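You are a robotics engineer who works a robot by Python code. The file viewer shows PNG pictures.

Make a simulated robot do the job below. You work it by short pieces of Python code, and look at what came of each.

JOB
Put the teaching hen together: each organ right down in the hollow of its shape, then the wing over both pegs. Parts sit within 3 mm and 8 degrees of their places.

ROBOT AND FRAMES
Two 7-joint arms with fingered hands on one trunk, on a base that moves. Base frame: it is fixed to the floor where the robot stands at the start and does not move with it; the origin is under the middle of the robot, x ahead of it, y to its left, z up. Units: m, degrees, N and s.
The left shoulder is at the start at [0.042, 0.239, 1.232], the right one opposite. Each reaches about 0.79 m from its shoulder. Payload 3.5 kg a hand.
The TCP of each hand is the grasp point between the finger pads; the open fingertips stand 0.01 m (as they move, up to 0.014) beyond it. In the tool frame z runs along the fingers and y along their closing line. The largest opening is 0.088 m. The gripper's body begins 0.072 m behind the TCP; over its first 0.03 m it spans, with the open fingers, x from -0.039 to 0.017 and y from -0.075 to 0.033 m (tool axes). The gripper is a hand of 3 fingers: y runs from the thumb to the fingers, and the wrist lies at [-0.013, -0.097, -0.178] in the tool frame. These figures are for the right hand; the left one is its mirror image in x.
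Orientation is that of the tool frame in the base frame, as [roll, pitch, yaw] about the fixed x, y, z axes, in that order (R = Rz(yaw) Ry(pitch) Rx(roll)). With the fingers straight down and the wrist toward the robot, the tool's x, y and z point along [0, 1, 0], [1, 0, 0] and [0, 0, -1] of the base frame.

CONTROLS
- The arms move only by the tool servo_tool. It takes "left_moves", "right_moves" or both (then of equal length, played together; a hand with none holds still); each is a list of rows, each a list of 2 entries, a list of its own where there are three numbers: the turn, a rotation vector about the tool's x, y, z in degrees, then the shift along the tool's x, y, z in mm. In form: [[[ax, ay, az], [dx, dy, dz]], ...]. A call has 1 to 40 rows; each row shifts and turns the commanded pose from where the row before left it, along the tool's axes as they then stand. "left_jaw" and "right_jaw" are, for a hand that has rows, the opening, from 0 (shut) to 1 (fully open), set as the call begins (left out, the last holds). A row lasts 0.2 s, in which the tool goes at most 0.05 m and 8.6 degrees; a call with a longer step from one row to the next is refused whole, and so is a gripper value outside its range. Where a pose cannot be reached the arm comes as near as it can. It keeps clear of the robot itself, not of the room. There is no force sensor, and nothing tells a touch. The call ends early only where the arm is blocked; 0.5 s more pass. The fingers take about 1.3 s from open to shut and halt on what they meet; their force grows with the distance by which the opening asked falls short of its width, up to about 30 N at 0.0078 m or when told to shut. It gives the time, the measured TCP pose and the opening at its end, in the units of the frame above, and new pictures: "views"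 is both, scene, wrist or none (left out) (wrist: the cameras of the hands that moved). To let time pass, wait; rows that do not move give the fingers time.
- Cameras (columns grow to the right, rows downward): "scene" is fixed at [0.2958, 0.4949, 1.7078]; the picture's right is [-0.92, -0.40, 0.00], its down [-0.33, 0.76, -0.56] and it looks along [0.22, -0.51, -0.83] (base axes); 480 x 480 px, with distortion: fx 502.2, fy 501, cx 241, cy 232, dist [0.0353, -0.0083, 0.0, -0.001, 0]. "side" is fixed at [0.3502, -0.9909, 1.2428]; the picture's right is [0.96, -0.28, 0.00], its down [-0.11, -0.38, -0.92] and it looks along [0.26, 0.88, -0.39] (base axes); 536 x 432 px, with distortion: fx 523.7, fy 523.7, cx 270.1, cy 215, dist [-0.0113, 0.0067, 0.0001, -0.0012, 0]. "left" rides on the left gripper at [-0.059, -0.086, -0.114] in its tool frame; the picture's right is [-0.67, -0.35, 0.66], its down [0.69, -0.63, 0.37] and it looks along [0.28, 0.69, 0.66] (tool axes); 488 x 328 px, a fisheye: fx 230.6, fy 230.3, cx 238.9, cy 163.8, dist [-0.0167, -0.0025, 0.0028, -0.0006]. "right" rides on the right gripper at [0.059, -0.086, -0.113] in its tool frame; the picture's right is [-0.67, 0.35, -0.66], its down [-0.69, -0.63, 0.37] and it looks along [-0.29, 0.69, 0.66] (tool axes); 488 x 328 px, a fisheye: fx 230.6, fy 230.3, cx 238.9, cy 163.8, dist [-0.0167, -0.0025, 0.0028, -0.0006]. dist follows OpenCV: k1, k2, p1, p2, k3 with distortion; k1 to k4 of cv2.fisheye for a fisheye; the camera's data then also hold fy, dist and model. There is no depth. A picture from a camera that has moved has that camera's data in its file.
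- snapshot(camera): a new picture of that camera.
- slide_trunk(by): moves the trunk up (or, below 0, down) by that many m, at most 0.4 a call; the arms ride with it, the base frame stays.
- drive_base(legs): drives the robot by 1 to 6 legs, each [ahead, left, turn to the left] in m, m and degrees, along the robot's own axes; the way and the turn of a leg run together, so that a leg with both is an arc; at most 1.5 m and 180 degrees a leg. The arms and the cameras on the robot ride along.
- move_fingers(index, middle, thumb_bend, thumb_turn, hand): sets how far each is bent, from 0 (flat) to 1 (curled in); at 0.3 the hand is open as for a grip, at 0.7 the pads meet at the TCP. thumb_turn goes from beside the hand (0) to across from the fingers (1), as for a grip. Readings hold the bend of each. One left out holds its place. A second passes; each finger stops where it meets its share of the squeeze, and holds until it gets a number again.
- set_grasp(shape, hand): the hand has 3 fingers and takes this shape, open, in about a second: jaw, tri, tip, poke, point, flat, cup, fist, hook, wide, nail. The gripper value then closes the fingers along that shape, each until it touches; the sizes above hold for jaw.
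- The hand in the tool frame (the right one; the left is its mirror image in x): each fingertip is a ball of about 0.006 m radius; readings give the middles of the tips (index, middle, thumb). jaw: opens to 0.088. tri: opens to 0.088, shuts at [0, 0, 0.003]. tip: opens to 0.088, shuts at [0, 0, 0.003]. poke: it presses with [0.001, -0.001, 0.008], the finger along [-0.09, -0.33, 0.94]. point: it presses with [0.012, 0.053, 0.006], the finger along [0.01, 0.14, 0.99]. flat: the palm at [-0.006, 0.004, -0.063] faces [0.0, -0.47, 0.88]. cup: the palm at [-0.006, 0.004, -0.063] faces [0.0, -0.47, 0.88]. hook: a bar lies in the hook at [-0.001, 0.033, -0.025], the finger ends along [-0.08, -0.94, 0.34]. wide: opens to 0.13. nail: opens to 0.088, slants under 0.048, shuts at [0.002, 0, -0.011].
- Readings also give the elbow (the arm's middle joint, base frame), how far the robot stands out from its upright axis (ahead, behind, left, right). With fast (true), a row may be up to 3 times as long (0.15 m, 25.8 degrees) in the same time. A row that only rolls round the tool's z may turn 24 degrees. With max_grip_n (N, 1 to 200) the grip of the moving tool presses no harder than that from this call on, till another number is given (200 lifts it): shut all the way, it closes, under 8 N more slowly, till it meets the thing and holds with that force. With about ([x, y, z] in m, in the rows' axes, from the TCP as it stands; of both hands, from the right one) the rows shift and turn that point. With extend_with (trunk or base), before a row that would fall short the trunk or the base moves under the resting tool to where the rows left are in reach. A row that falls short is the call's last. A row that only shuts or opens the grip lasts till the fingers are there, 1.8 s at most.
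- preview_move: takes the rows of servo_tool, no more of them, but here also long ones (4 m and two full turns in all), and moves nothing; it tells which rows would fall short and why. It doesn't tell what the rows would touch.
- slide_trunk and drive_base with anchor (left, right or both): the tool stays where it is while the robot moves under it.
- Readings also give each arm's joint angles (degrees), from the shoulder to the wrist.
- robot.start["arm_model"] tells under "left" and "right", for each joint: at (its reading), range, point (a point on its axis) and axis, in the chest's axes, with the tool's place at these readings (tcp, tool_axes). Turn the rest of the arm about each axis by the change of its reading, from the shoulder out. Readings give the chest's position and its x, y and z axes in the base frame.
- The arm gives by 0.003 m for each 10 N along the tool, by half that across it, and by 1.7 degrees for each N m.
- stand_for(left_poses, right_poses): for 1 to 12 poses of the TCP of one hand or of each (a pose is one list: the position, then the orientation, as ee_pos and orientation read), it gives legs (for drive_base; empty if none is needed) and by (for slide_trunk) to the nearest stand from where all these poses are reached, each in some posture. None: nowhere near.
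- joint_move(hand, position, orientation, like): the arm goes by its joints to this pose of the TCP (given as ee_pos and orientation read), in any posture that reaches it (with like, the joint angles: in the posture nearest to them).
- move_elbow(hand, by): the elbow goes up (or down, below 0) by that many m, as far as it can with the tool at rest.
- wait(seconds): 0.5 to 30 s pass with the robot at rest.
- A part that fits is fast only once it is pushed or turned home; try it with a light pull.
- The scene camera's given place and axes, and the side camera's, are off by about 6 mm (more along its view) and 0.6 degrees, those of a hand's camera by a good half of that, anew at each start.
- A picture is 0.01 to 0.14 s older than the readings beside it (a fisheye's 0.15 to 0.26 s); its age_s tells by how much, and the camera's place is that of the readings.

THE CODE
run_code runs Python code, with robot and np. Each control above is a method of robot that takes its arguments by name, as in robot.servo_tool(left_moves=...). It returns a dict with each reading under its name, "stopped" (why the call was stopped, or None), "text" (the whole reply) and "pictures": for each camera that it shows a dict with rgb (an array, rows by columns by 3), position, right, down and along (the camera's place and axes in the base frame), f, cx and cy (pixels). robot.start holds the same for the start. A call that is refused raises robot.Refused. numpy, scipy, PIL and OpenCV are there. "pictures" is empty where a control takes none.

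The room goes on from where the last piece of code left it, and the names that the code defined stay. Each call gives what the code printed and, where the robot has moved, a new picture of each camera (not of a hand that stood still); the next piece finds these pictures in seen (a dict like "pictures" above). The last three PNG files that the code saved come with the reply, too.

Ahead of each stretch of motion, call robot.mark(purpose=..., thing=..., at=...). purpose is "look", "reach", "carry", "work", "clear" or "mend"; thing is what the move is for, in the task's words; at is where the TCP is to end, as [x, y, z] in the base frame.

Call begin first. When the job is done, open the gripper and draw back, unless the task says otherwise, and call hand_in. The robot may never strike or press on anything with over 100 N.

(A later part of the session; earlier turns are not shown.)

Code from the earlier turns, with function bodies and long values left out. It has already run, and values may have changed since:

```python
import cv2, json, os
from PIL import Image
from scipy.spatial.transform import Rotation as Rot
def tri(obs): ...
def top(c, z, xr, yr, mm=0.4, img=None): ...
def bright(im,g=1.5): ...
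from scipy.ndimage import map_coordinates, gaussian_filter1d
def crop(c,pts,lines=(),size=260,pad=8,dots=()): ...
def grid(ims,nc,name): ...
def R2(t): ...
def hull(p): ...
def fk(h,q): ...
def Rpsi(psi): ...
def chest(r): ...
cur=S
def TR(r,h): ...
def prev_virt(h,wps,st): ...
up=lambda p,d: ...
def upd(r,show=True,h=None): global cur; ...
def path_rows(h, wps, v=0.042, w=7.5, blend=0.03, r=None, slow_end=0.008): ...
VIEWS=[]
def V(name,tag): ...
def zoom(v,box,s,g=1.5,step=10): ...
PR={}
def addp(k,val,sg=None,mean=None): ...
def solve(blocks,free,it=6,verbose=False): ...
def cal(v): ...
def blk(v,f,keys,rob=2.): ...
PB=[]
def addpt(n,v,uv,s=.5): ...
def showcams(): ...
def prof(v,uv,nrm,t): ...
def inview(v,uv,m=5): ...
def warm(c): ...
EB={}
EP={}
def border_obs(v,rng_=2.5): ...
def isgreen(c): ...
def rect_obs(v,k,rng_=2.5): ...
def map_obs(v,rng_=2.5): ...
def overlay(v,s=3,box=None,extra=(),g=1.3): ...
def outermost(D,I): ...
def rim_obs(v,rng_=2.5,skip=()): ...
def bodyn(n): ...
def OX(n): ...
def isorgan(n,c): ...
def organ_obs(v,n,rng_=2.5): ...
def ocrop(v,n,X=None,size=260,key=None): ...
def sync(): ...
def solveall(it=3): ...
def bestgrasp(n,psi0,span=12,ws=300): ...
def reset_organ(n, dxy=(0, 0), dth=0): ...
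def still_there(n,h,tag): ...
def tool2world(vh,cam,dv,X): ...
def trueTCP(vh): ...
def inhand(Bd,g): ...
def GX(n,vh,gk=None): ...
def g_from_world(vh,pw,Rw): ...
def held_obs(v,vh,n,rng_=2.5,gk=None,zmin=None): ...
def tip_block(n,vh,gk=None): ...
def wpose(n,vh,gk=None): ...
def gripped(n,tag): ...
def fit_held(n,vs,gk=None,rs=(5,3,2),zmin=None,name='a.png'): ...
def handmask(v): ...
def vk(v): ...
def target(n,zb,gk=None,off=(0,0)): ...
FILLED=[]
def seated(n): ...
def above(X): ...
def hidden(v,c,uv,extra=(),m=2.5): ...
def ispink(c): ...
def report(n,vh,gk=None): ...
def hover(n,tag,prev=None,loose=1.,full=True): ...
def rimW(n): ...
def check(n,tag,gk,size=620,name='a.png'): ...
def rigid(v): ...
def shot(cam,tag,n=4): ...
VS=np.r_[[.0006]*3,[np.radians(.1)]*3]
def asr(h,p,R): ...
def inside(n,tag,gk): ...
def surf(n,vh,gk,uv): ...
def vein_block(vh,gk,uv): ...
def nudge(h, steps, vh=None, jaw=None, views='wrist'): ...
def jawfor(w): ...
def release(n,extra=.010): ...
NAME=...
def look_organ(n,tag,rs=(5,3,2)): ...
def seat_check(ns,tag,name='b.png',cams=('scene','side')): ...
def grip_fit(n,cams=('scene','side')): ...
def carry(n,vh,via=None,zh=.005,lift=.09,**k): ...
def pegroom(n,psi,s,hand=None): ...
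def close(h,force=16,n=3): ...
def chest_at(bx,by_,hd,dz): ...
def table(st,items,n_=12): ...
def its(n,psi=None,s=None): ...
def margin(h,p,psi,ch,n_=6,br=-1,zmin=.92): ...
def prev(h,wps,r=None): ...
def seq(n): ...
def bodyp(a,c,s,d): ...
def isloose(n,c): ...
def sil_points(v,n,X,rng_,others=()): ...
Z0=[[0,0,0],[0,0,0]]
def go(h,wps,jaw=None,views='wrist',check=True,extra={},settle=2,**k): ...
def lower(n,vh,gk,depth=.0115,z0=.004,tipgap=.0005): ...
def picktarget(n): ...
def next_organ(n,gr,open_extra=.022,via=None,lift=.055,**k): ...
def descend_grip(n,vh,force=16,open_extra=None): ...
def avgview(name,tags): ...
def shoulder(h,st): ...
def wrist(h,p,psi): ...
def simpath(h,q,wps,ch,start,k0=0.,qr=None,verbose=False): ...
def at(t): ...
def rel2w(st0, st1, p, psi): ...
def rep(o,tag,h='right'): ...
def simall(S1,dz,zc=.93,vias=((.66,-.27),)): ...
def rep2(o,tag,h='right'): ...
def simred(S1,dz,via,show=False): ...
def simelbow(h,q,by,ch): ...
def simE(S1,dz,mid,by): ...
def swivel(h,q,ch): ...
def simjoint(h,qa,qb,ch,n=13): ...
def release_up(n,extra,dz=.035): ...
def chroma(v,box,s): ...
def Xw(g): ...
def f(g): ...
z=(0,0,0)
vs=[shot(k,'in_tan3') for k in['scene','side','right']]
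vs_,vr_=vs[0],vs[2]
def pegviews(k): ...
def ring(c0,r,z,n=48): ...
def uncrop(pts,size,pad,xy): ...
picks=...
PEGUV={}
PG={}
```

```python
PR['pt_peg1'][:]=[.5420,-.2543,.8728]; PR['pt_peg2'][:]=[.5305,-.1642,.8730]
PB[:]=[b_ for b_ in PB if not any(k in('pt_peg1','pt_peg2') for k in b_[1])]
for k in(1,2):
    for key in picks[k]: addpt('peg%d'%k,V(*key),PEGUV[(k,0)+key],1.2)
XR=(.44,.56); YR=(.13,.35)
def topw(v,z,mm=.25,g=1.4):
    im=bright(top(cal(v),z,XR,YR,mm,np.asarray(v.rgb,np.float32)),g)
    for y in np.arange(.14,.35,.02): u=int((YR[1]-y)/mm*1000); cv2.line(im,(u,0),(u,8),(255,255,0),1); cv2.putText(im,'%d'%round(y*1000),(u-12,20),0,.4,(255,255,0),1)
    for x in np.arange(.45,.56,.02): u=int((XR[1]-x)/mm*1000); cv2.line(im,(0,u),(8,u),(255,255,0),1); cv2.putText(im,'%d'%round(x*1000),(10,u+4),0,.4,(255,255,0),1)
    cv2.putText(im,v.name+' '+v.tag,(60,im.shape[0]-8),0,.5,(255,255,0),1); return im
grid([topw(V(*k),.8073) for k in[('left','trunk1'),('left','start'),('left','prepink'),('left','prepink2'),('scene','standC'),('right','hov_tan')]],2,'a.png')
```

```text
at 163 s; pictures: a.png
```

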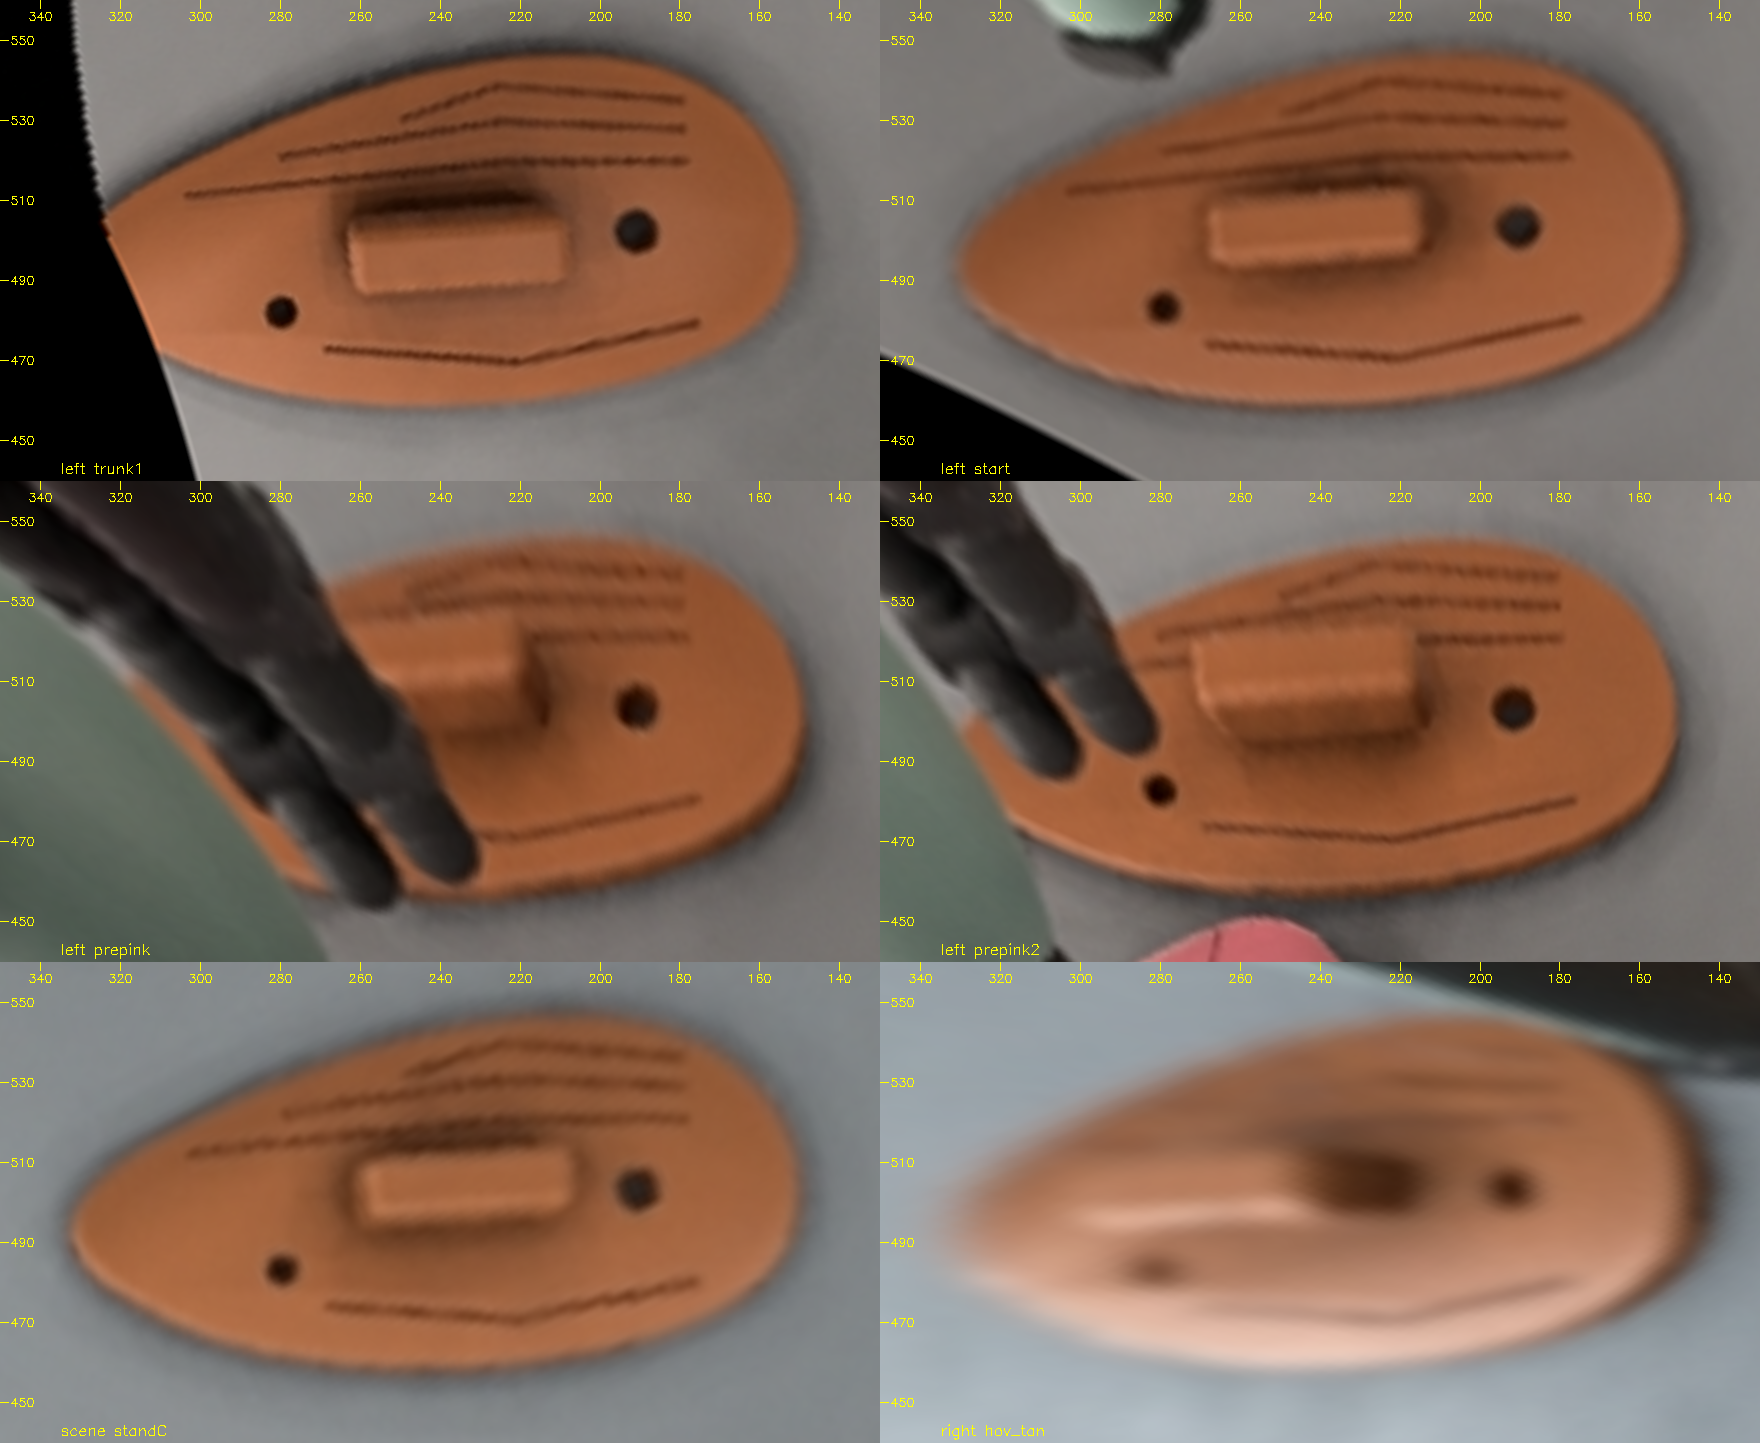

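```python
obs=[(cal(V(*k)),cal(V(*k)).proj(np.r_[np.array(p)/1000,.8073])) for k,p in[(('left','trunk1'),(496.2,235.3)),(('left','start'),(503,241.5)),(('left','prepink2'),(514,244)),(('scene','standC'),(503.7,233.5))]]
HB,res=tri(obs); print('handle top centre',HB,res)
wp=np.array([.5025,.234,.819]); dth=-185.55
wq=np.r_[PR['pt_peg2'][:2]+R2(np.radians(dth))@(wp[:2]-PR['pt_wh1'][:2]),.8777]; print(wq)
qhi=np.array([-33.7,81.4,31.2,125,101.8,-62.8,18.1]); qlo=np.array(cur['left_joint angles'])
def simwing(S,dz,mode='a',verbose=False):
    ch=chest_at(*S,dz); q=qlo+(qhi-qlo)*(dz+.125)/.175; P,R,_,_=fk('left',q); s=(ch[0]+ch[1]@P,ch[1]@R); print(S,dz,mode,'start',s[0].round(2),end='')
    if mode=='a':
        o=simpath('left',q,[(up(wp,.06),4),(wp,4)],ch,s); q=rep2(o,'pick','left'); print(q.round().astype(int).tolist(),end='')
        o=simpath('left',q,[(up(wp,.1),-5),((.54,.03,.93),-90),(up(wq,.05),-170),(up(wq,.03),-181.5),(wq,-181.5)],ch,(wp,Rpsi(4)))
    else:
        o=simpath('left',q,[((.5,.2,.95),-100),(up(wp,.06),-176),(wp,-176)],ch,s); q=rep2(o,'pick','left'); print(q.round().astype(int).tolist(),end='')
        o=simpath('left',q,[(up(wp,.1),-167),((.54,.03,.93),-90),(up(wq,.05),-10),(up(wq,.03),-1.5),(wq,-1.5)],ch,(wp,Rpsi(-176)))
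    q=rep2(o,'place','left'); print(q.round().astype(int).tolist(),o[-1][2].round(2)); return o
for S in[(.04,-.15,-20),(.04,-.2,-20),(.04,-.2,-10),(.04,-.15,-30),(.04,-.22,-30)]:
    for dz in(-.08,-.04,0.):
        for m in 'ab': simwing(S,dz,m)
```

```text
handle top centre [0.5009 0.2373 0.8213] [array([-0.,  0.]), array([-0.2,  0.3]), array([0.4, 0. ]), array([-0.1, -0.2])]
[ 0.5269 -0.2075  0.8777]
(0.04, -0.15, -20) -0.08 a start [0.49 0.13 0.95]  pick e0.000 m13 low[0.14, 0.35, 1.04][-35, 59, 23, 123, 57, -63, 57]  place e0.000 m5 low[0.48, 0.02, 1.05][72, 31, -53, 68, 154, -138, -57] [0.48 0.02 1.05]
(0.04, -0.15, -20) -0.08 b start [0.49 0.13 0.95]  pick e0.013 m4 low[0.28, 0.34, 1.1][28, 87, -43, 85, 148, -121, -112]  place e0.021 m4 low[0.46, 0.09, 1.01][60, 39, -57, 117, 76, -132, 139] [0.46 0.09 1.01]
(0.04, -0.15, -20) -0.04 a start [0.49 0.13 1.  ]  pick e0.000 m14 low[0.14, 0.34, 1.05][-29, 56, 15, 116, 51, -60, 54]  place e0.000 m12 low[0.14, 0.35, 1.07][67, 25, -52, 57, 146, -138, -65] [0.45 0.01 1.08]
(0.04, -0.15, -20) -0.04 b start [0.49 0.13 1.  ]  pick e0.000 m4 low[0.33, 0.29, 1.06][16, 64, -14, 76, 145, -154, -91]  place e0.002 m4 low[0.43, 0.09, 1.02][51, 35, -57, 111, 63, -123, 129] [0.43 0.09 1.02]
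(0.04, -0.15, -20) 0.0 a start [0.49 0.13 1.04]  pick e0.000 m16 low[0.14, 0.33, 1.06][-25, 52, 8, 109, 46, -56, 51]  place e0.000 m20 low[0.14, 0.33, 1.08][65, 18, -50, 43, 136, -135, -77] [ 0.43 -0.02  1.11]
(0.04, -0.15, -20) 0.0 b start [0.49 0.13 1.04]  pick e0.000 m12 low[0.32, 0.26, 1.07][18, 56, -14, 66, 133, -152, -99]  place e0.000 m7 low[0.34, 0.07, 0.98][32, 19, -39, 102, 38, -117, 103] [0.34 0.07 0.98]
(0.04, -0.2, -20) -0.08 a start [0.49 0.08 0.95]  pick e0.000 m13 low[0.13, 0.3, 1.04][-37, 56, 29, 116, 65, -58, 43]  place e0.000 m4 low[0.13, 0.3, 1.05][71, 42, -60, 77, 155, -131, -64] [0.48 0.03 1.07]
(0.04, -0.2, -20) -0.08 b start [0.49 0.08 0.95]  pick e0.020 m4 low[0.25, 0.3, 1.09][19, 86, -33, 78, 148, -128, -117]  place e0.026 m4 low[0.44, 0.09, 1.01][52, 46, -52, 125, 74, -131, 135] [0.44 0.09 1.01]
(0.04, -0.2, -20) -0.04 a start [0.49 0.08 1.  ]  pick e0.000 m15 low[0.13, 0.29, 1.05][-32, 54, 21, 110, 59, -55, 41]  place e0.000 m9 low[0.45, 0.01, 1.07][62, 33, -49, 68, 149, -141, -62] [0.45 0.01 1.07]
(0.04, -0.2, -20) -0.04 b start [0.49 0.08 1.  ]  pick e0.003 m4 low[0.32, 0.25, 1.07][15, 68, -16, 69, 141, -148, -105]  place e0.006 m4 low[0.4, 0.09, 1.0][41, 39, -47, 118, 60, -124, 122] [0.4  0.09 1.  ]
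(0.04, -0.2, -20) 0.0 a start [0.49 0.08 1.04]  pick e0.000 m17 low[0.13, 0.28, 1.07][-28, 51, 14, 102, 54, -51, 38]  place e0.000 m18 low[0.13, 0.29, 1.08][58, 26, -48, 56, 139, -139, -72] [ 0.43 -0.01  1.09]
(0.04, -0.2, -20) 0.0 b start [0.49 0.08 1.04]  pick e0.000 m5 low[0.32, 0.21, 1.06][17, 54, -5, 58, 129, -159, -104]  place e0.000 m5 low[0.33, 0.05, 0.98][26, 25, -36, 110, 40, -116, 101] [0.32 0.06 0.98]
(0.04, -0.2, -10) -0.08 a start [0.43 0.16 0.95]  pick e0.000 m14 low[0.14, 0.33, 1.07][-20, 73, 9, 113, 62, -54, 53]  place e0.004 m4 low[0.4, 0.18, 1.06][78, 25, -60, 60, 156, -141, -65] [0.45 0.   1.07]
(0.04, -0.2, -10) -0.08 b start [0.43 0.16 0.95]  pick e0.018 m4 low[0.26, 0.3, 1.09][57, 78, -71, 70, 150, -124, -120]  place e0.022 m4 low[0.42, 0.09, 1.02][62, 37, -60, 115, 71, -123, 127] [0.42 0.09 1.02]
(0.04, -0.2, -10) -0.04 a start [0.43 0.16 1.  ]  pick e0.000 m16 low[0.14, 0.31, 1.06][-14, 66, 1, 106, 57, -54, 48]  place e0.000 m10 low[0.37, 0.19, 1.08][72, 16, -53, 48, 146, -145, -70] [ 0.42 -0.02  1.08]
(0.04, -0.2, -10) -0.04 b start [0.43 0.16 1.  ]  pick e0.003 m4 low[0.32, 0.24, 1.08][39, 62, -39, 59, 140, -145, -109]  place e0.007 m4 low[0.38, 0.09, 1.02][53, 32, -57, 108, 59, -115, 117] [0.38 0.09 1.02]
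(0.04, -0.2, -10) 0.0 a start [0.43 0.16 1.04]  pick e0.000 m18 low[0.13, 0.3, 1.07][-10, 59, -4, 98, 53, -51, 43]  place e0.000 m20 low[0.13, 0.3, 1.09][71, 7, -50, 27, 133, -139, -88] [ 0.39 -0.07  1.13]
(0.04, -0.2, -10) 0.0 b start [0.43 0.16 1.04]  pick e0.000 m4 low[0.32, 0.19, 1.07][36, 45, -15, 44, 119, -157, -111]  place e0.000 m4 low[0.32, 0.07, 1.0][37, 21, -46, 100, 41, -109, 99] [0.32 0.07 1.  ]
(0.04, -0.15, -30) -0.08 a start [0.53 0.05 0.95]  pick e0.000 m10 low[0.13, 0.31, 1.02][-45, 42, 37, 124, 60, -63, 45]  place e0.000 m6 low[0.13, 0.31, 1.04][62, 47, -48, 83, 153, -133, -55] [0.51 0.04 1.05]
(0.04, -0.15, -30) -0.08 b start [0.53 0.05 0.95]  pick e0.010 m4 low[0.24, 0.34, 1.1][-16, 84, 1, 88, 146, -125, -111]  place e0.014 m4 low[0.5, 0.09, 1.03][54, 52, -55, 127, 81, -135, 149] [0.5  0.09 1.03]
(0.04, -0.15, -30) -0.04 a start [0.53 0.05 1.  ]  pick e0.000 m12 low[0.13, 0.3, 1.04][-42, 41, 30, 119, 54, -60, 44]  place e0.000 m11 low[0.13, 0.31, 1.06][57, 40, -47, 74, 146, -133, -60] [0.49 0.03 1.06]
(0.04, -0.15, -30) -0.04 b start [0.53 0.05 1.  ]  pick e0.000 m6 low[0.33, 0.29, 1.07][-7, 66, 5, 82, 143, -148, -96]  place e0.000 m4 low[0.44, 0.09, 1.01][39, 42, -46, 120, 65, -131, 134] [0.44 0.09 1.01]
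(0.04, -0.15, -30) 0.0 a start [0.53 0.05 1.04]  pick e0.000 m15 low[0.13, 0.3, 1.06][-39, 40, 23, 112, 47, -55, 42]  place e0.000 m15 low[0.13, 0.31, 1.07][54, 34, -46, 64, 139, -132, -69] [0.46 0.01 1.09]
(0.04, -0.15, -30) 0.0 b start [0.53 0.05 1.04]  pick e0.000 m12 low[0.33, 0.27, 1.08][-2, 60, 1, 73, 133, -147, -102]  place e0.000 m9 low[0.35, 0.06, 0.97][23, 25, -32, 112, 40, -122, 108] [0.35 0.07 0.97]
(0.04, -0.22, -30) -0.08 a start [ 0.53 -0.02  0.95]  pick e0.000 m12 low[0.12, 0.24, 1.03][-46, 40, 44, 113, 73, -59, 27]  place e0.000 m4 low[0.12, 0.24, 1.04][55, 58, -46, 93, 155, -131, -59] [0.5  0.04 1.06]
(0.04, -0.22, -30) -0.08 b start [ 0.53 -0.02  0.95]  pick e0.020 m4 low[0.23, 0.27, 1.1][-20, 81, 7, 77, 145, -132, -120]  place e0.021 m4 low[0.39, 0.03, 0.9][24, 41, -22, 135, 72, -148, 128] [0.4  0.06 0.92]
(0.04, -0.22, -30) -0.04 a start [ 0.53 -0.02  1.  ]  pick e0.000 m14 low[0.12, 0.23, 1.05][-43, 40, 37, 108, 66, -55, 25]  place e0.000 m9 low[0.48, 0.02, 1.06][48, 50, -41, 85, 149, -137, -60] [0.48 0.02 1.06]
(0.04, -0.22, -30) -0.04 b start [ 0.53 -0.02  1.  ]  pick e0.003 m4 low[0.32, 0.22, 1.07][-9, 67, 9, 70, 138, -149, -110]  place e0.005 m4 low[0.42, 0.09, 1.01][27, 52, -38, 129, 61, -125, 127] [0.42 0.09 1.01]
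(0.04, -0.22, -30) 0.0 a start [ 0.53 -0.02  1.04]  pick e0.000 m16 low[0.13, 0.23, 1.07][-40, 40, 31, 101, 61, -50, 23]  place e0.000 m13 low[0.46, 0.01, 1.08][45, 43, -41, 76, 142, -136, -66] [0.46 0.01 1.08]
(0.04, -0.22, -30) 0.0 b start [ 0.53 -0.02  1.04]  pick e0.000 m6 low[0.32, 0.2, 1.07][-2, 57, 13, 61, 127, -157, -109]  place e0.000 m7 low[0.33, 0.05, 0.97][13, 32, -25, 121, 41, -118, 102] [0.33 0.07 0.98]
at 163 s; pictures: none, as the robot has not moved
```

```python
S2=(.04,-.185,-16.)
o=simwing(S2,0.,'a')
wp=np.array([.5012,.234,.819])
pv=prev_virt('left',[(up(wp,.06),4),(wp,4),(up(wp,.1),-5),((.54,.03,.93),-90),(up(wq,.05),-170),(up(wq,.03),-181.5),(wq,-181.5)],(*S2,0.)); print(pv)
release_up('tan',.008)
r=upd(robot.slide_trunk(by=.125)); print(r['trunk travel left (down, up)'])
for k in('scene','side','right'): shot(k,'after9')
seat_check(FILLED,'after9',cams=('scene','side'))
v=V('right','after9'); vk(v); v.occ=[above(seated(m)) for m in FILLED]; v.filled=list(FILLED)
for rg_ in(5,3,2): map_obs(v,rg_); solve(list(EB.values()),[vk(v)],4)
Image.fromarray(overlay(v,4,(0,60,338,328),[(hull(cal(v).proj(above(seated(m)))),(255,255,0)) for m in FILLED],1.4)).save('a.png')
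```

```text
(0.04, -0.185, -16.0) 0.0 a start [0.47 0.13 1.04]  pick e0.000 m17 low[0.13, 0.3, 1.07][-21, 55, 6, 103, 51, -53, 45]  place e0.000 m19 low[0.13, 0.31, 1.08][65, 17, -50, 43, 137, -139, -78] [ 0.42 -0.03  1.11]
every row is in reach
right [0.524, -0.0361, 0.8854] [177.3, -5.2, -172.2] psi 97.8 w 0.0558 q [64.7, 39.9, -39.8, 93.6, 102.7, -82.7, 11.0] elbow [0.5056, -0.4121, 0.9848]
  tips [[0.0045, 0.0337, 0.0037], [-0.0097, 0.0324, 0.0026], [-0.0006, -0.0343, 0.0028]]
  t 165.0 base [0.0356, -0.2645, 30.2] chest [0.0618, -0.2484, 1.1037] pitch 11.3
left [0.1084, 0.2596, 1.0336] [179.9, 0.5, 100.1] psi 10.1 w 0.0613 q [-39.2, 81.5, 37.3, 126.6, 102.4, -60.3, 17.0] elbow [-0.2653, 0.1795, 1.2191]
right [0.5241, -0.0354, 1.0094] [177.3, -5.7, -171.9] psi 98.1 w 0.0558 q [64.2, 36.5, -47.1, 79.6, 107.9, -76.8, -0.1] elbow [0.4757, -0.4086, 1.142]
  t 167.1 base [0.0356, -0.2645, 30.2] chest [0.0275, -0.2691, 1.2306] pitch 3.6
[-0.307, 0.147]
at 167 s; pictures: scene, right, left, side, b.png, a.png
```

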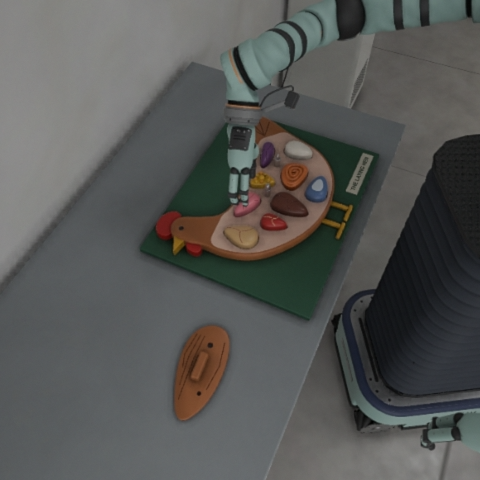

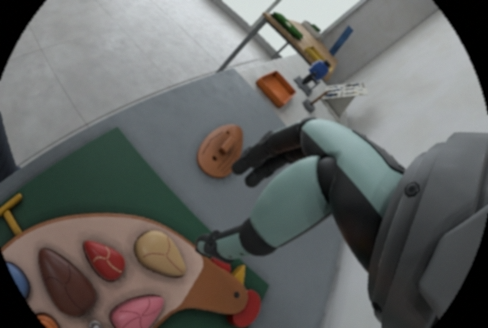

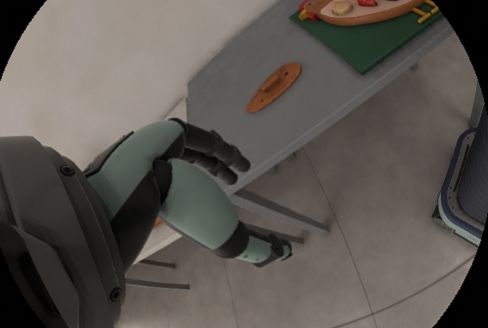

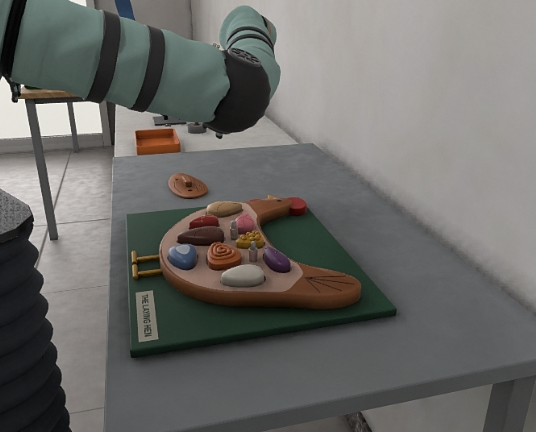

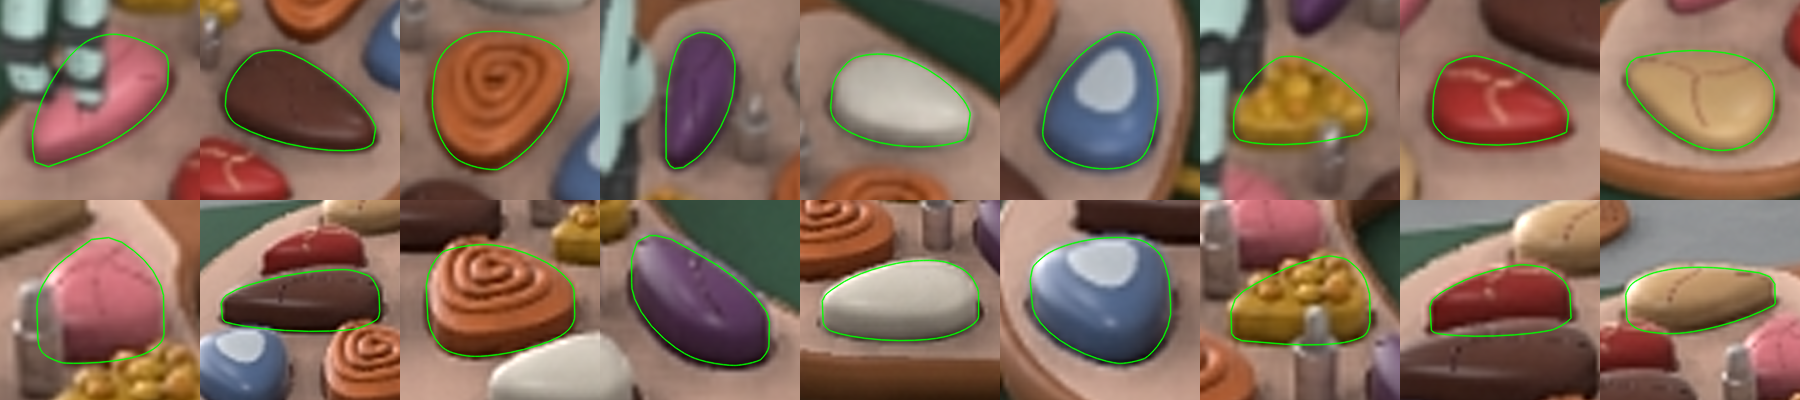

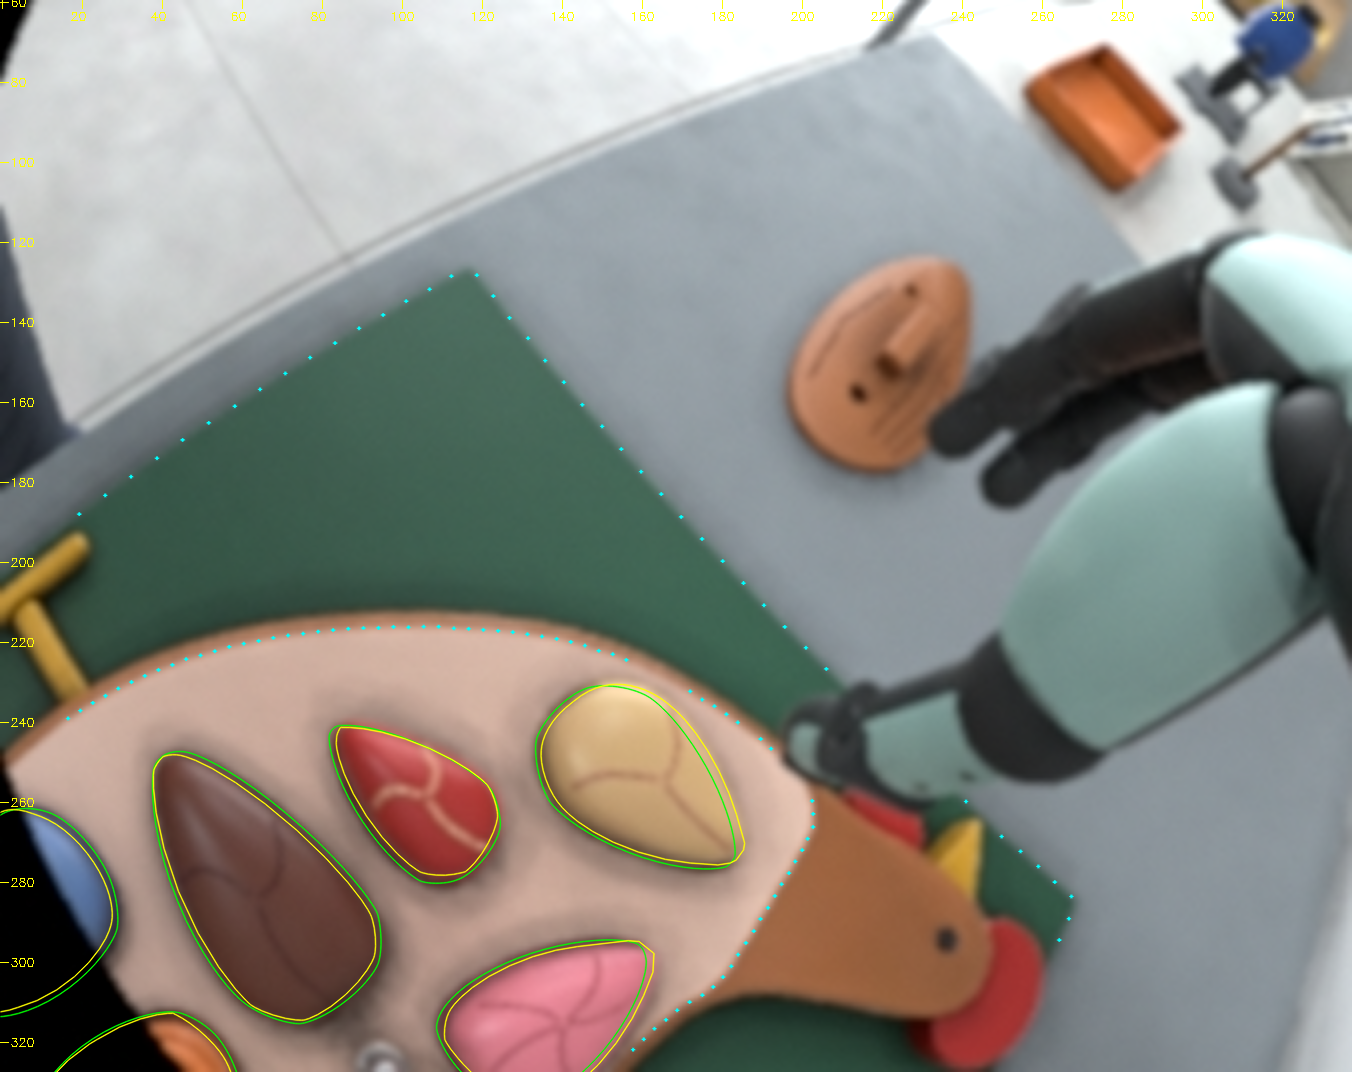

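```python
wp=np.array([.5012,.234,.819])
robot.mark(purpose='reach',thing='wing',at=[float(v) for v in wp])
x,y,hd=cur['robot x, y, heading']; dl=np.radians(S2[2]-hd); d=R2(np.radians(-(hd+S2[2])/2))@(np.array(S2[:2])-[x,y])*(dl/2)/np.sin(dl/2); print(d,np.degrees(dl))
r=upd(robot.drive_base(legs=[[float(d[0]),float(d[1]),S2[2]-hd]]))
if not r.get('stopped'):
    shot('left','standD'); shot('right','standD')
    x,y,hd=cur['robot x, y, heading']; park=np.r_[np.array([x,y])+R2(np.radians(hd))@[.34,-.40],1.01]; print('park',park)
    wl=[(up(wp,.11),0),(up(wp,.04),4)]; wr=[(park,hd+45)]
    rep(simpath('left',cur['left_joint angles'],wl+[(wp,4)],chest(cur),TR(cur,'left')),'L','left'); rep(simpath('right',cur['right_joint angles'],wr,chest(cur),TR(cur,'right')),'R')
    rl=path_rows('left',wl,blend=.04); rr=path_rows('right',wr); n=max(len(rl),len(rr))+2; print(len(rl),len(rr))
    rl+=[Z0]*(n-len(rl)); rr+=[Z0]*(n-len(rr))
    pv=robot.preview_move(left_moves=rl,right_moves=rr); print(pv['text'])
    if 'every row is in reach' in pv['text'].split('\n')[0]:
        r=upd(robot.servo_tool(left_moves=rl,right_moves=rr,left_jaw=jawfor(.04),views='wrist'))
        for k in('scene','side','left'): shot(k,'prewing')
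```

```text
[0.0146 0.0805] -46.2
left [0.4679, 0.1226, 1.0337] [-179.7, 0.3, 53.8] psi -36.2 w 0.0613 q [-39.4, 81.8, 37.5, 126.8, 102.4, -60.6, 17.5] elbow [0.1528, 0.3407, 1.224]
right [0.5432, -0.3814, 1.0113] [177.2, -5.6, 141.8] psi 51.8 w 0.0558 q [64.3, 36.6, -47.1, 79.8, 107.9, -76.8, 0.1] elbow [0.2416, -0.6072, 1.1406]
  t 169.7 base [0.0375, -0.1825, -16.4] chest [0.0301, -0.1824, 1.2304] pitch 3.5
park [ 0.2507 -0.6622  1.01  ]
  L            err 0.0000 minmarg 17 lowest elbow [0.138 0.305 1.084] end q [-21, 59, 3, 102, 50, -49, 47] [0.138 0.305 1.084]
  R            err 0.0003 minmarg 24 lowest elbow [ 0.215 -0.632  1.141] end q [-37, 95, 25, 117, 126, -49, -26] [-0.104 -0.704  1.267]
9 12
every row is in reach
left fingertips at the last pose, as now bent (base frame): [[0.537, 0.232, 0.855], [0.536, 0.247, 0.855], [0.464, 0.232, 0.857]]
right fingertips at the last pose, as now bent (base frame): [[0.277, -0.642, 1.005], [0.285, -0.655, 1.006], [0.221, -0.678, 1.006]]
left [0.5007, 0.2341, 0.8605] [179.8, -0.1, 93.8] psi 3.8 w 0.0395 q [-25.3, 63.7, 8.3, 107.8, 55.6, -52.7, 49.3] elbow [0.134, 0.3165, 1.1122]
right [0.2506, -0.6615, 1.0076] [179.8, -0.1, 118.6] psi 28.6 w 0.056 q [7.7, 120.8, -37.1, 120.3, 162.6, -26.9, -65.0] elbow [-0.0507, -0.6896, 1.3675]
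  t 173.2 base [0.0374, -0.1825, -16.4] chest [0.0293, -0.1823, 1.23] pitch 3.5
at 173 s; pictures: scene, right, left, side
```

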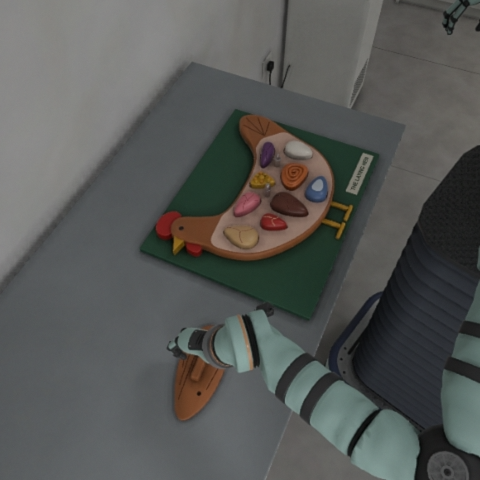

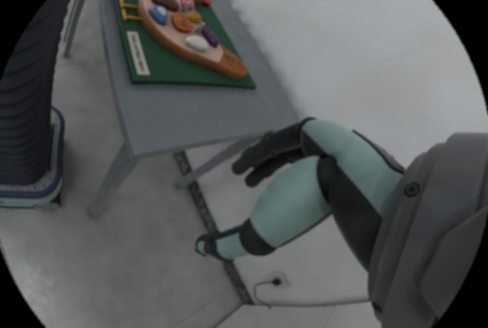

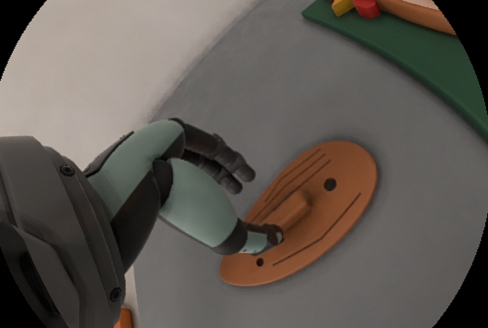

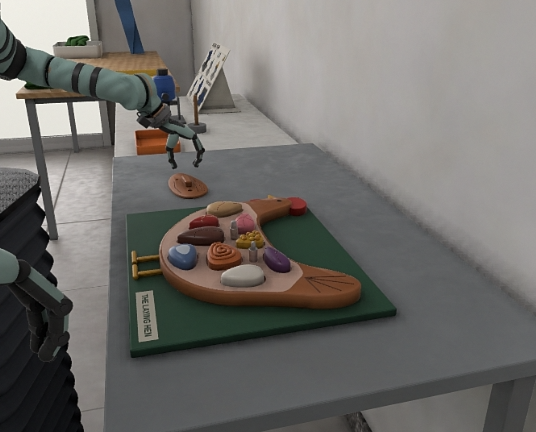

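```python
print(VS)
W0=np.array([.4929,.2352,.8073])
WL0=(np.array([[511.5,303.5],[520,222],[520.3,178],[521,280],[530,224.5],[528.3,179],[530.5,249.5],[539,224.5],[535.5,179],[473.3,268.5],[470,220.5],[480,175.3]])/1000-W0[:2])
SEG=[(0,1),(1,2),(3,4),(4,5),(6,7),(7,8),(9,10),(10,11)]
addp('wl',WL0.ravel(),np.full(24,.002)); addp('whole',np.r_[PR['pt_wh1'][:2]-W0[:2],.0054,PR['pt_wh2'][:2]-W0[:2],.0042],np.r_[.002,.002,.001,.002,.002,.001])
addp('w_tab',np.r_[W0,0,0,0],[1e-6,1e-6,.002,1e-6,1e-6,1e-6])
def wframe(g): return g[:3],Rot.from_rotvec(g[3:]).as_matrix()
def onwing(c,uv,pw,Rw):
    d=c.ray(uv)@Rw; o=(c.pos-pw)@Rw; return (o-d*(o[2]/d[:,2:]))[:,:2]
def iswing(I): return (I[...,0]>1.35*I[...,1])&(I[...,1]>1.12*I[...,2])&(I[...,0]>45)
def wing_pts(v,pw,Rw,rng_=3):
    c=cal(v); L=PR['wl'].reshape(-1,2); Q=[];K=[];S=[]; hm=handmask(v) if v.fish else None; H_,W_=v.rgb.shape[:2]
    pr=lambda P:c.proj(pw+np.c_[P,np.zeros(len(P))]@Rw.T)
    t=np.arange(-rng_-3,rng_+3.01,.125)
    for k,(i,j) in enumerate(SEG):
        a_,b_=L[i],L[j]; n=max(3,int(np.linalg.norm(pr(L[[i]])-pr(L[[j]]))/3)); P=a_+(b_-a_)*np.linspace(.08,.92,n)[:,None]; u=(b_-a_)/np.linalg.norm(b_-a_); nn=np.array([-u[1],u[0]])
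        uv=pr(P); tg=pr(P+u*.001)-uv; tg/=np.linalg.norm(tg,axis=1)[:,None]; nr=np.c_[-tg[:,1],tg[:,0]]; sc=np.abs(((pr(P+nn*.001)-uv)*nr).sum(1))*1000
        I=(prof(v,uv,nr,t)+prof(v,uv+tg,nr,t)+prof(v,uv-tg,nr,t))/3; G=np.log(I[...,0]+5); s=gaussian_filter1d(G,5,axis=1,order=2)*64
        lim=np.minimum(rng_,sc*.0035)[:,None]; s=np.where(np.abs(t)<lim,s,-9); m=s.argmax(1); r_=np.arange(n); q=uv+nr*t[m][:,None]
        ok=(s[r_,m]>(.05 if v.fish else .03))&(s[r_,m-1]>-9)&(s[r_,m+1]>-9)&iswing(I[r_,m-18])&iswing(I[r_,m+18])&(np.abs(G[r_,m-18]-G[r_,m+18])<.2)&inview(v,uv)&(sc>300)
        Z=onwing(c,q,pw+Rw[:,2]*.014,Rw); Z2=onwing(c,q,pw+Rw[:,2]*.007,Rw)
        for Y in(Z,Z2): Y=(Y-(HB[:2]-W0[:2]))@R2(np.radians(4)); ok&=~((np.abs(Y[:,0])<.0105)&(np.abs(Y[:,1])<.028))
        if hm is not None: ok&=~hm[np.clip(q[:,1].round().astype(int),0,H_-1),np.clip(q[:,0].round().astype(int),0,W_-1)]
        Q+=list(q[ok]);K+=[k]*ok.sum();S+=list(sc[ok])
    for k in(0,1):
        hx,hy,hr=PR['whole'][3*k:3*k+3]; a_=np.linspace(0,2*np.pi,20 if v.fish else 8,endpoint=False); e=np.c_[np.cos(a_),np.sin(a_)]; uv=pr([hx,hy]+e*hr); d=pr([hx,hy]+e*(hr+.001))-uv
        tg=pr([hx,hy]+e*hr+np.c_[-e[:,1],e[:,0]]*.0002)-uv; tg/=np.linalg.norm(tg,axis=1)[:,None]; nr=np.c_[-tg[:,1],tg[:,0]]; sc=(d*nr).sum(1)*1000; nr*=np.sign(sc)[:,None]; sc=np.abs(sc)
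        I=prof(v,uv,nr,t); s=gaussian_filter1d(I[...,0]-I[...,2]*.5,5,axis=1,order=1)*8; s=np.where(np.abs(t)<min(rng_,2.5),s,-99); m=s.argmax(1); r_=np.arange(len(m)); q=uv+nr*t[m][:,None]
        ok=(s[r_,m]>8)&(s[r_,m-1]>-99)&(s[r_,m+1]>-99)&iswing(I[r_,m+16])&inview(v,uv)&(sc>300)
        if hm is not None: ok&=~hm[np.clip(q[:,1].round().astype(int),0,H_-1),np.clip(q[:,0].round().astype(int),0,W_-1)]
        if ok.sum()>len(ok)*.45: Q+=list(q[ok]);K+=[10+k]*ok.sum();S+=list(sc[ok])
    return np.array(Q).reshape(-1,2),np.array(K,int),np.array(S)
SI=np.array(SEG)
def wing_res(c,Q,K,S,pw,Rw,wl,wh):
    Y=onwing(c,Q,pw,Rw); L=wl.reshape(-1,2); kk=np.where(K<10,K,0); A=L[SI[kk,0]]; u=L[SI[kk,1]]-A; u/=np.linalg.norm(u,axis=1)[:,None]
    d=(Y-A)[:,1]*u[:,0]-(Y-A)[:,0]*u[:,1]; H_=wh.reshape(2,3)[np.where(K>=10,K-10,0)]
    return np.where(K<10,d,np.linalg.norm(Y-H_[:,:2],axis=1)-H_[:,2])*S
def wing_obs(v,rng_=3):
    Q,K,S=wing_pts(v,*wframe(PR['w_tab']),rng_); key=(v.name,v.tag,'w_tab'); EB.pop(key,None); EP[key]=Q
    if len(Q)>5: EB[key]=blk(v,lambda c,g,wl,wh:wing_res(c,Q,K,S,*wframe(g),wl,wh)/(.6 if v.fish else .5),['w_tab','wl','whole'],1.5)
    return len(Q)
def wing_show(v,pw,Rw,key,size=620):
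    c=cal(v); pr=lambda P:c.proj(pw+np.c_[P,np.zeros(len(P))]@Rw.T); L=PR['wl'].reshape(-1,2); H_=PR['whole'].reshape(2,3)
    lines=[(pr(ring(h_,h_[2],0)[:,:2]),(0,255,0)) for h_ in H_]+[(np.vstack([x,x[::-1]]),(0,255,0)) for x in[pr(np.linspace(L[i],L[j],8)) for i,j in SEG]]
    return crop(c,pr(np.array([[-.04,0],[.055,-.02],[0,-.085],[0,.095]])),lines,size,3,dots=[(EP.get(key,np.zeros((0,2))),(0,255,255))])
WV=[V('left',t) for t in('prewing','standD','trunk1','start','prepink','prepink2','atpink')]+[V('scene','after9')]
for v in WV[:2]:
    vk(v); v.occ=[above(seated(m)) for m in FILLED]; v.filled=list(FILLED)
    for rg_ in(4,2.5): map_obs(v,rg_); solve(list(EB.values()),[vk(v)],3)
for rg_ in(3,2):
    print([wing_obs(v,rg_) for v in WV]); sd=solve(PB+list(EB.values()),['w_tab','wl','whole']+[vk(v) for v in WV[:-1]],4)
sd=solveall(3); sync(); showcams()
print(PR['w_tab'],PR['whole']*1000,sd['whole']*1000,np.linalg.norm(PR['whole'][:2]-PR['whole'][3:5]),[(PR[vk(v)][:3]*1000).round(1) for v in WV[:2]])
print([(v.tag,round(float(np.std(EB[k][0](*[PR[x] for x in EB[k][1]]))),2)) for v in WV for k in[(v.name,v.tag,'w_tab')] if k in EB])
grid([wing_show(v,*wframe(PR['w_tab']),(v.name,v.tag,'w_tab')) for v in WV[:3]+[WV[5],WV[6],WV[7]]],3,'a.png')
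```

```text
[0.0006 0.0006 0.0006 0.0017 0.0017 0.0017]
[150, 89, 143, 108, 70, 133, 102, 74]
[149, 90, 142, 109, 70, 133, 102, 76]
scene [-3.9 -2.6  2.5] [-0.56  0.31 -0.31]
side [ 1.2 -0.6 -2.7] [ 0.05 -0.34 -0.11]
right [ 0.9  2.2 -2.2] [-0.32 -0.21  0.01]
left [-4.4  1.3 -0.8] [ 0.24  0.09 -0.25]
[ 0.4929  0.2352  0.8076  0.     -0.      0.    ] [  9.9778 -44.3761   5.2657 -10.2756  44.3879   3.7522] [0.2257 0.2383 0.0601 0.2621 0.3022 0.0786] 0.09104523407460048 [array([ 0.8, -0.5,  0.5]), array([-0.4,  0. ,  0.9])]
[('prewing', 0.18), ('standD', 0.29), ('trunk1', 0.17), ('start', 0.18), ('prepink', 0.2), ('prepink2', 0.19), ('atpink', 0.16), ('after9', 0.21)]
at 173 s; pictures: a.png
```

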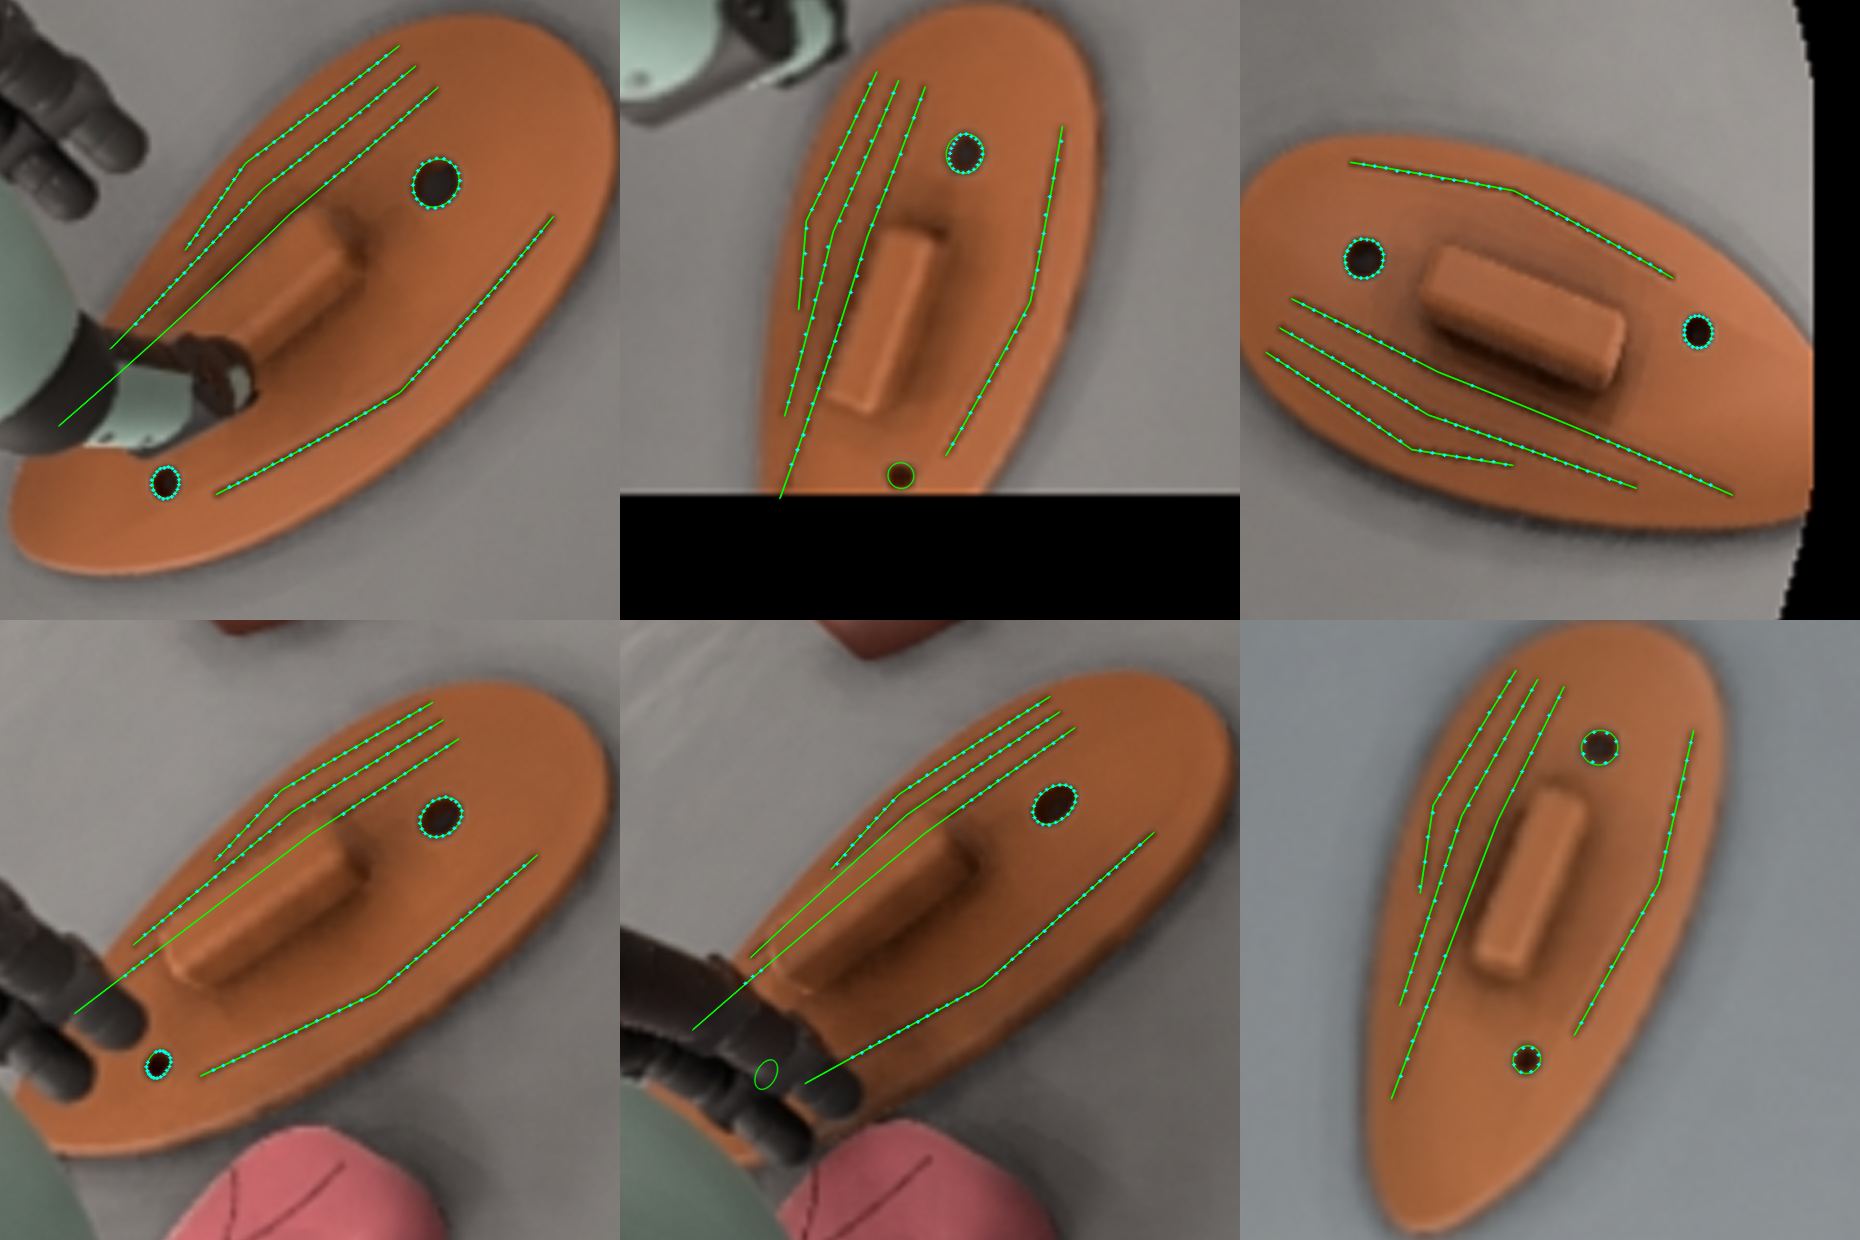

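```python
im=top(cal(V('scene','after9')),.805,XR,YR,.25,np.asarray(V('scene','after9').rgb,np.float32)); m=((im[...,0]-im[...,2])/(im.sum(-1)+10)>.13).astype(np.uint8)
cs_=max(cv2.findContours(m,cv2.RETR_EXTERNAL,cv2.CHAIN_APPROX_NONE)[0],key=cv2.contourArea); M=cv2.moments(cs_)
cen=np.array([XR[1]-M['m01']/M['m00']*.00025,YR[1]-M['m10']/M['m00']*.00025]); area=M['m00']*.0625
WO=np.c_[XR[1]-cs_[::20,0,1]*.00025,YR[1]-cs_[::20,0,0]*.00025]-W0[:2]
com=(cen*area*6+HB[:2]*52*16*14)/(area*6+52*16*14); print(cen,area,com)
u=np.array([np.cos(np.radians(94)),np.sin(np.radians(94))]); g_=HB[:2]+u*((com-HB[:2])@u-.001); wp=np.r_[g_,.8190]; print(wp)
vh=V('left','prewing'); print(trueTCP(vh)[0])
r=go('left',[(wp,4)],v=.016,slow_end=.005,r=asr('left',*trueTCP(vh)))
if r is not None:
    v=shot('left','at_wing'); vk(v); n_=wing_obs(v,4); k=('left','at_wing','w_tab'); res=EB[k][0](*[PR[x] for x in EB[k][1]])*.6; print(n_,'points, median miss %.2f px'%np.median(np.abs(res)))
    if n_>50 and np.median(np.abs(res))<2.2:
        solve([EB[k]],[vk(v)],4); wing_obs(v,2); solve([EB[k]],[vk(v)],4); print('true TCP',trueTCP(v)[0],'tips z',tool2world(v,PR['cam_left'],PR[vk(v)],np.array(cur['left_fingertips']))[:,2]-.006)
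        close('left',20)
        for c_ in('scene','side','left'): shot(c_,'grip_wing')
    grid([wing_show(v,*wframe(PR['w_tab']),k)],1,'a.png')
```

```text
[0.5005 0.2351] 12313.84375 [0.5006 0.2354]
[0.5011 0.2344 0.819 ]
[0.5005 0.2335 0.8603]
left [0.5006, 0.236, 0.8196] [179.9, 0.0, 94.2] psi 4.2 w 0.0395 q [-21.5, 59.0, 3.5, 102.0, 50.5, -49.0, 46.5] elbow [0.1386, 0.3058, 1.0877]
  tips [[-0.0051, 0.0246, 0.003], [0.0089, 0.0256, 0.0033], [0.0006, -0.0262, 0.002]]
  t 174.6 base [0.0375, -0.1825, -16.4] chest [0.0295, -0.1823, 1.23] pitch 3.5
  rows 7 err mm [-0.5  1.6  0.6] deg [ 0.01 -0.1   0.2 ]
120 points, median miss 0.50 px
true TCP [0.5012 0.2352 0.8193] tips z [0.8104 0.8101 0.8112]
left [0.5008, 0.2354, 0.8185] [179.9, 0.0, 94.2] psi 4.2 w 0.012 q [-21.7, 58.9, 3.6, 102.0, 50.5, -48.8, 46.4] elbow [0.1345, 0.3014, 1.0871]
  tips [[-0.0047, 0.0093, 0.003], [0.009, 0.011, 0.0031], [-0.0007, -0.0129, 0.0015]]
  t 176.6 base [0.0375, -0.1825, -16.4] chest [0.0295, -0.1822, 1.23] pitch 3.5
at 177 s; pictures: scene, left, side, a.png
```

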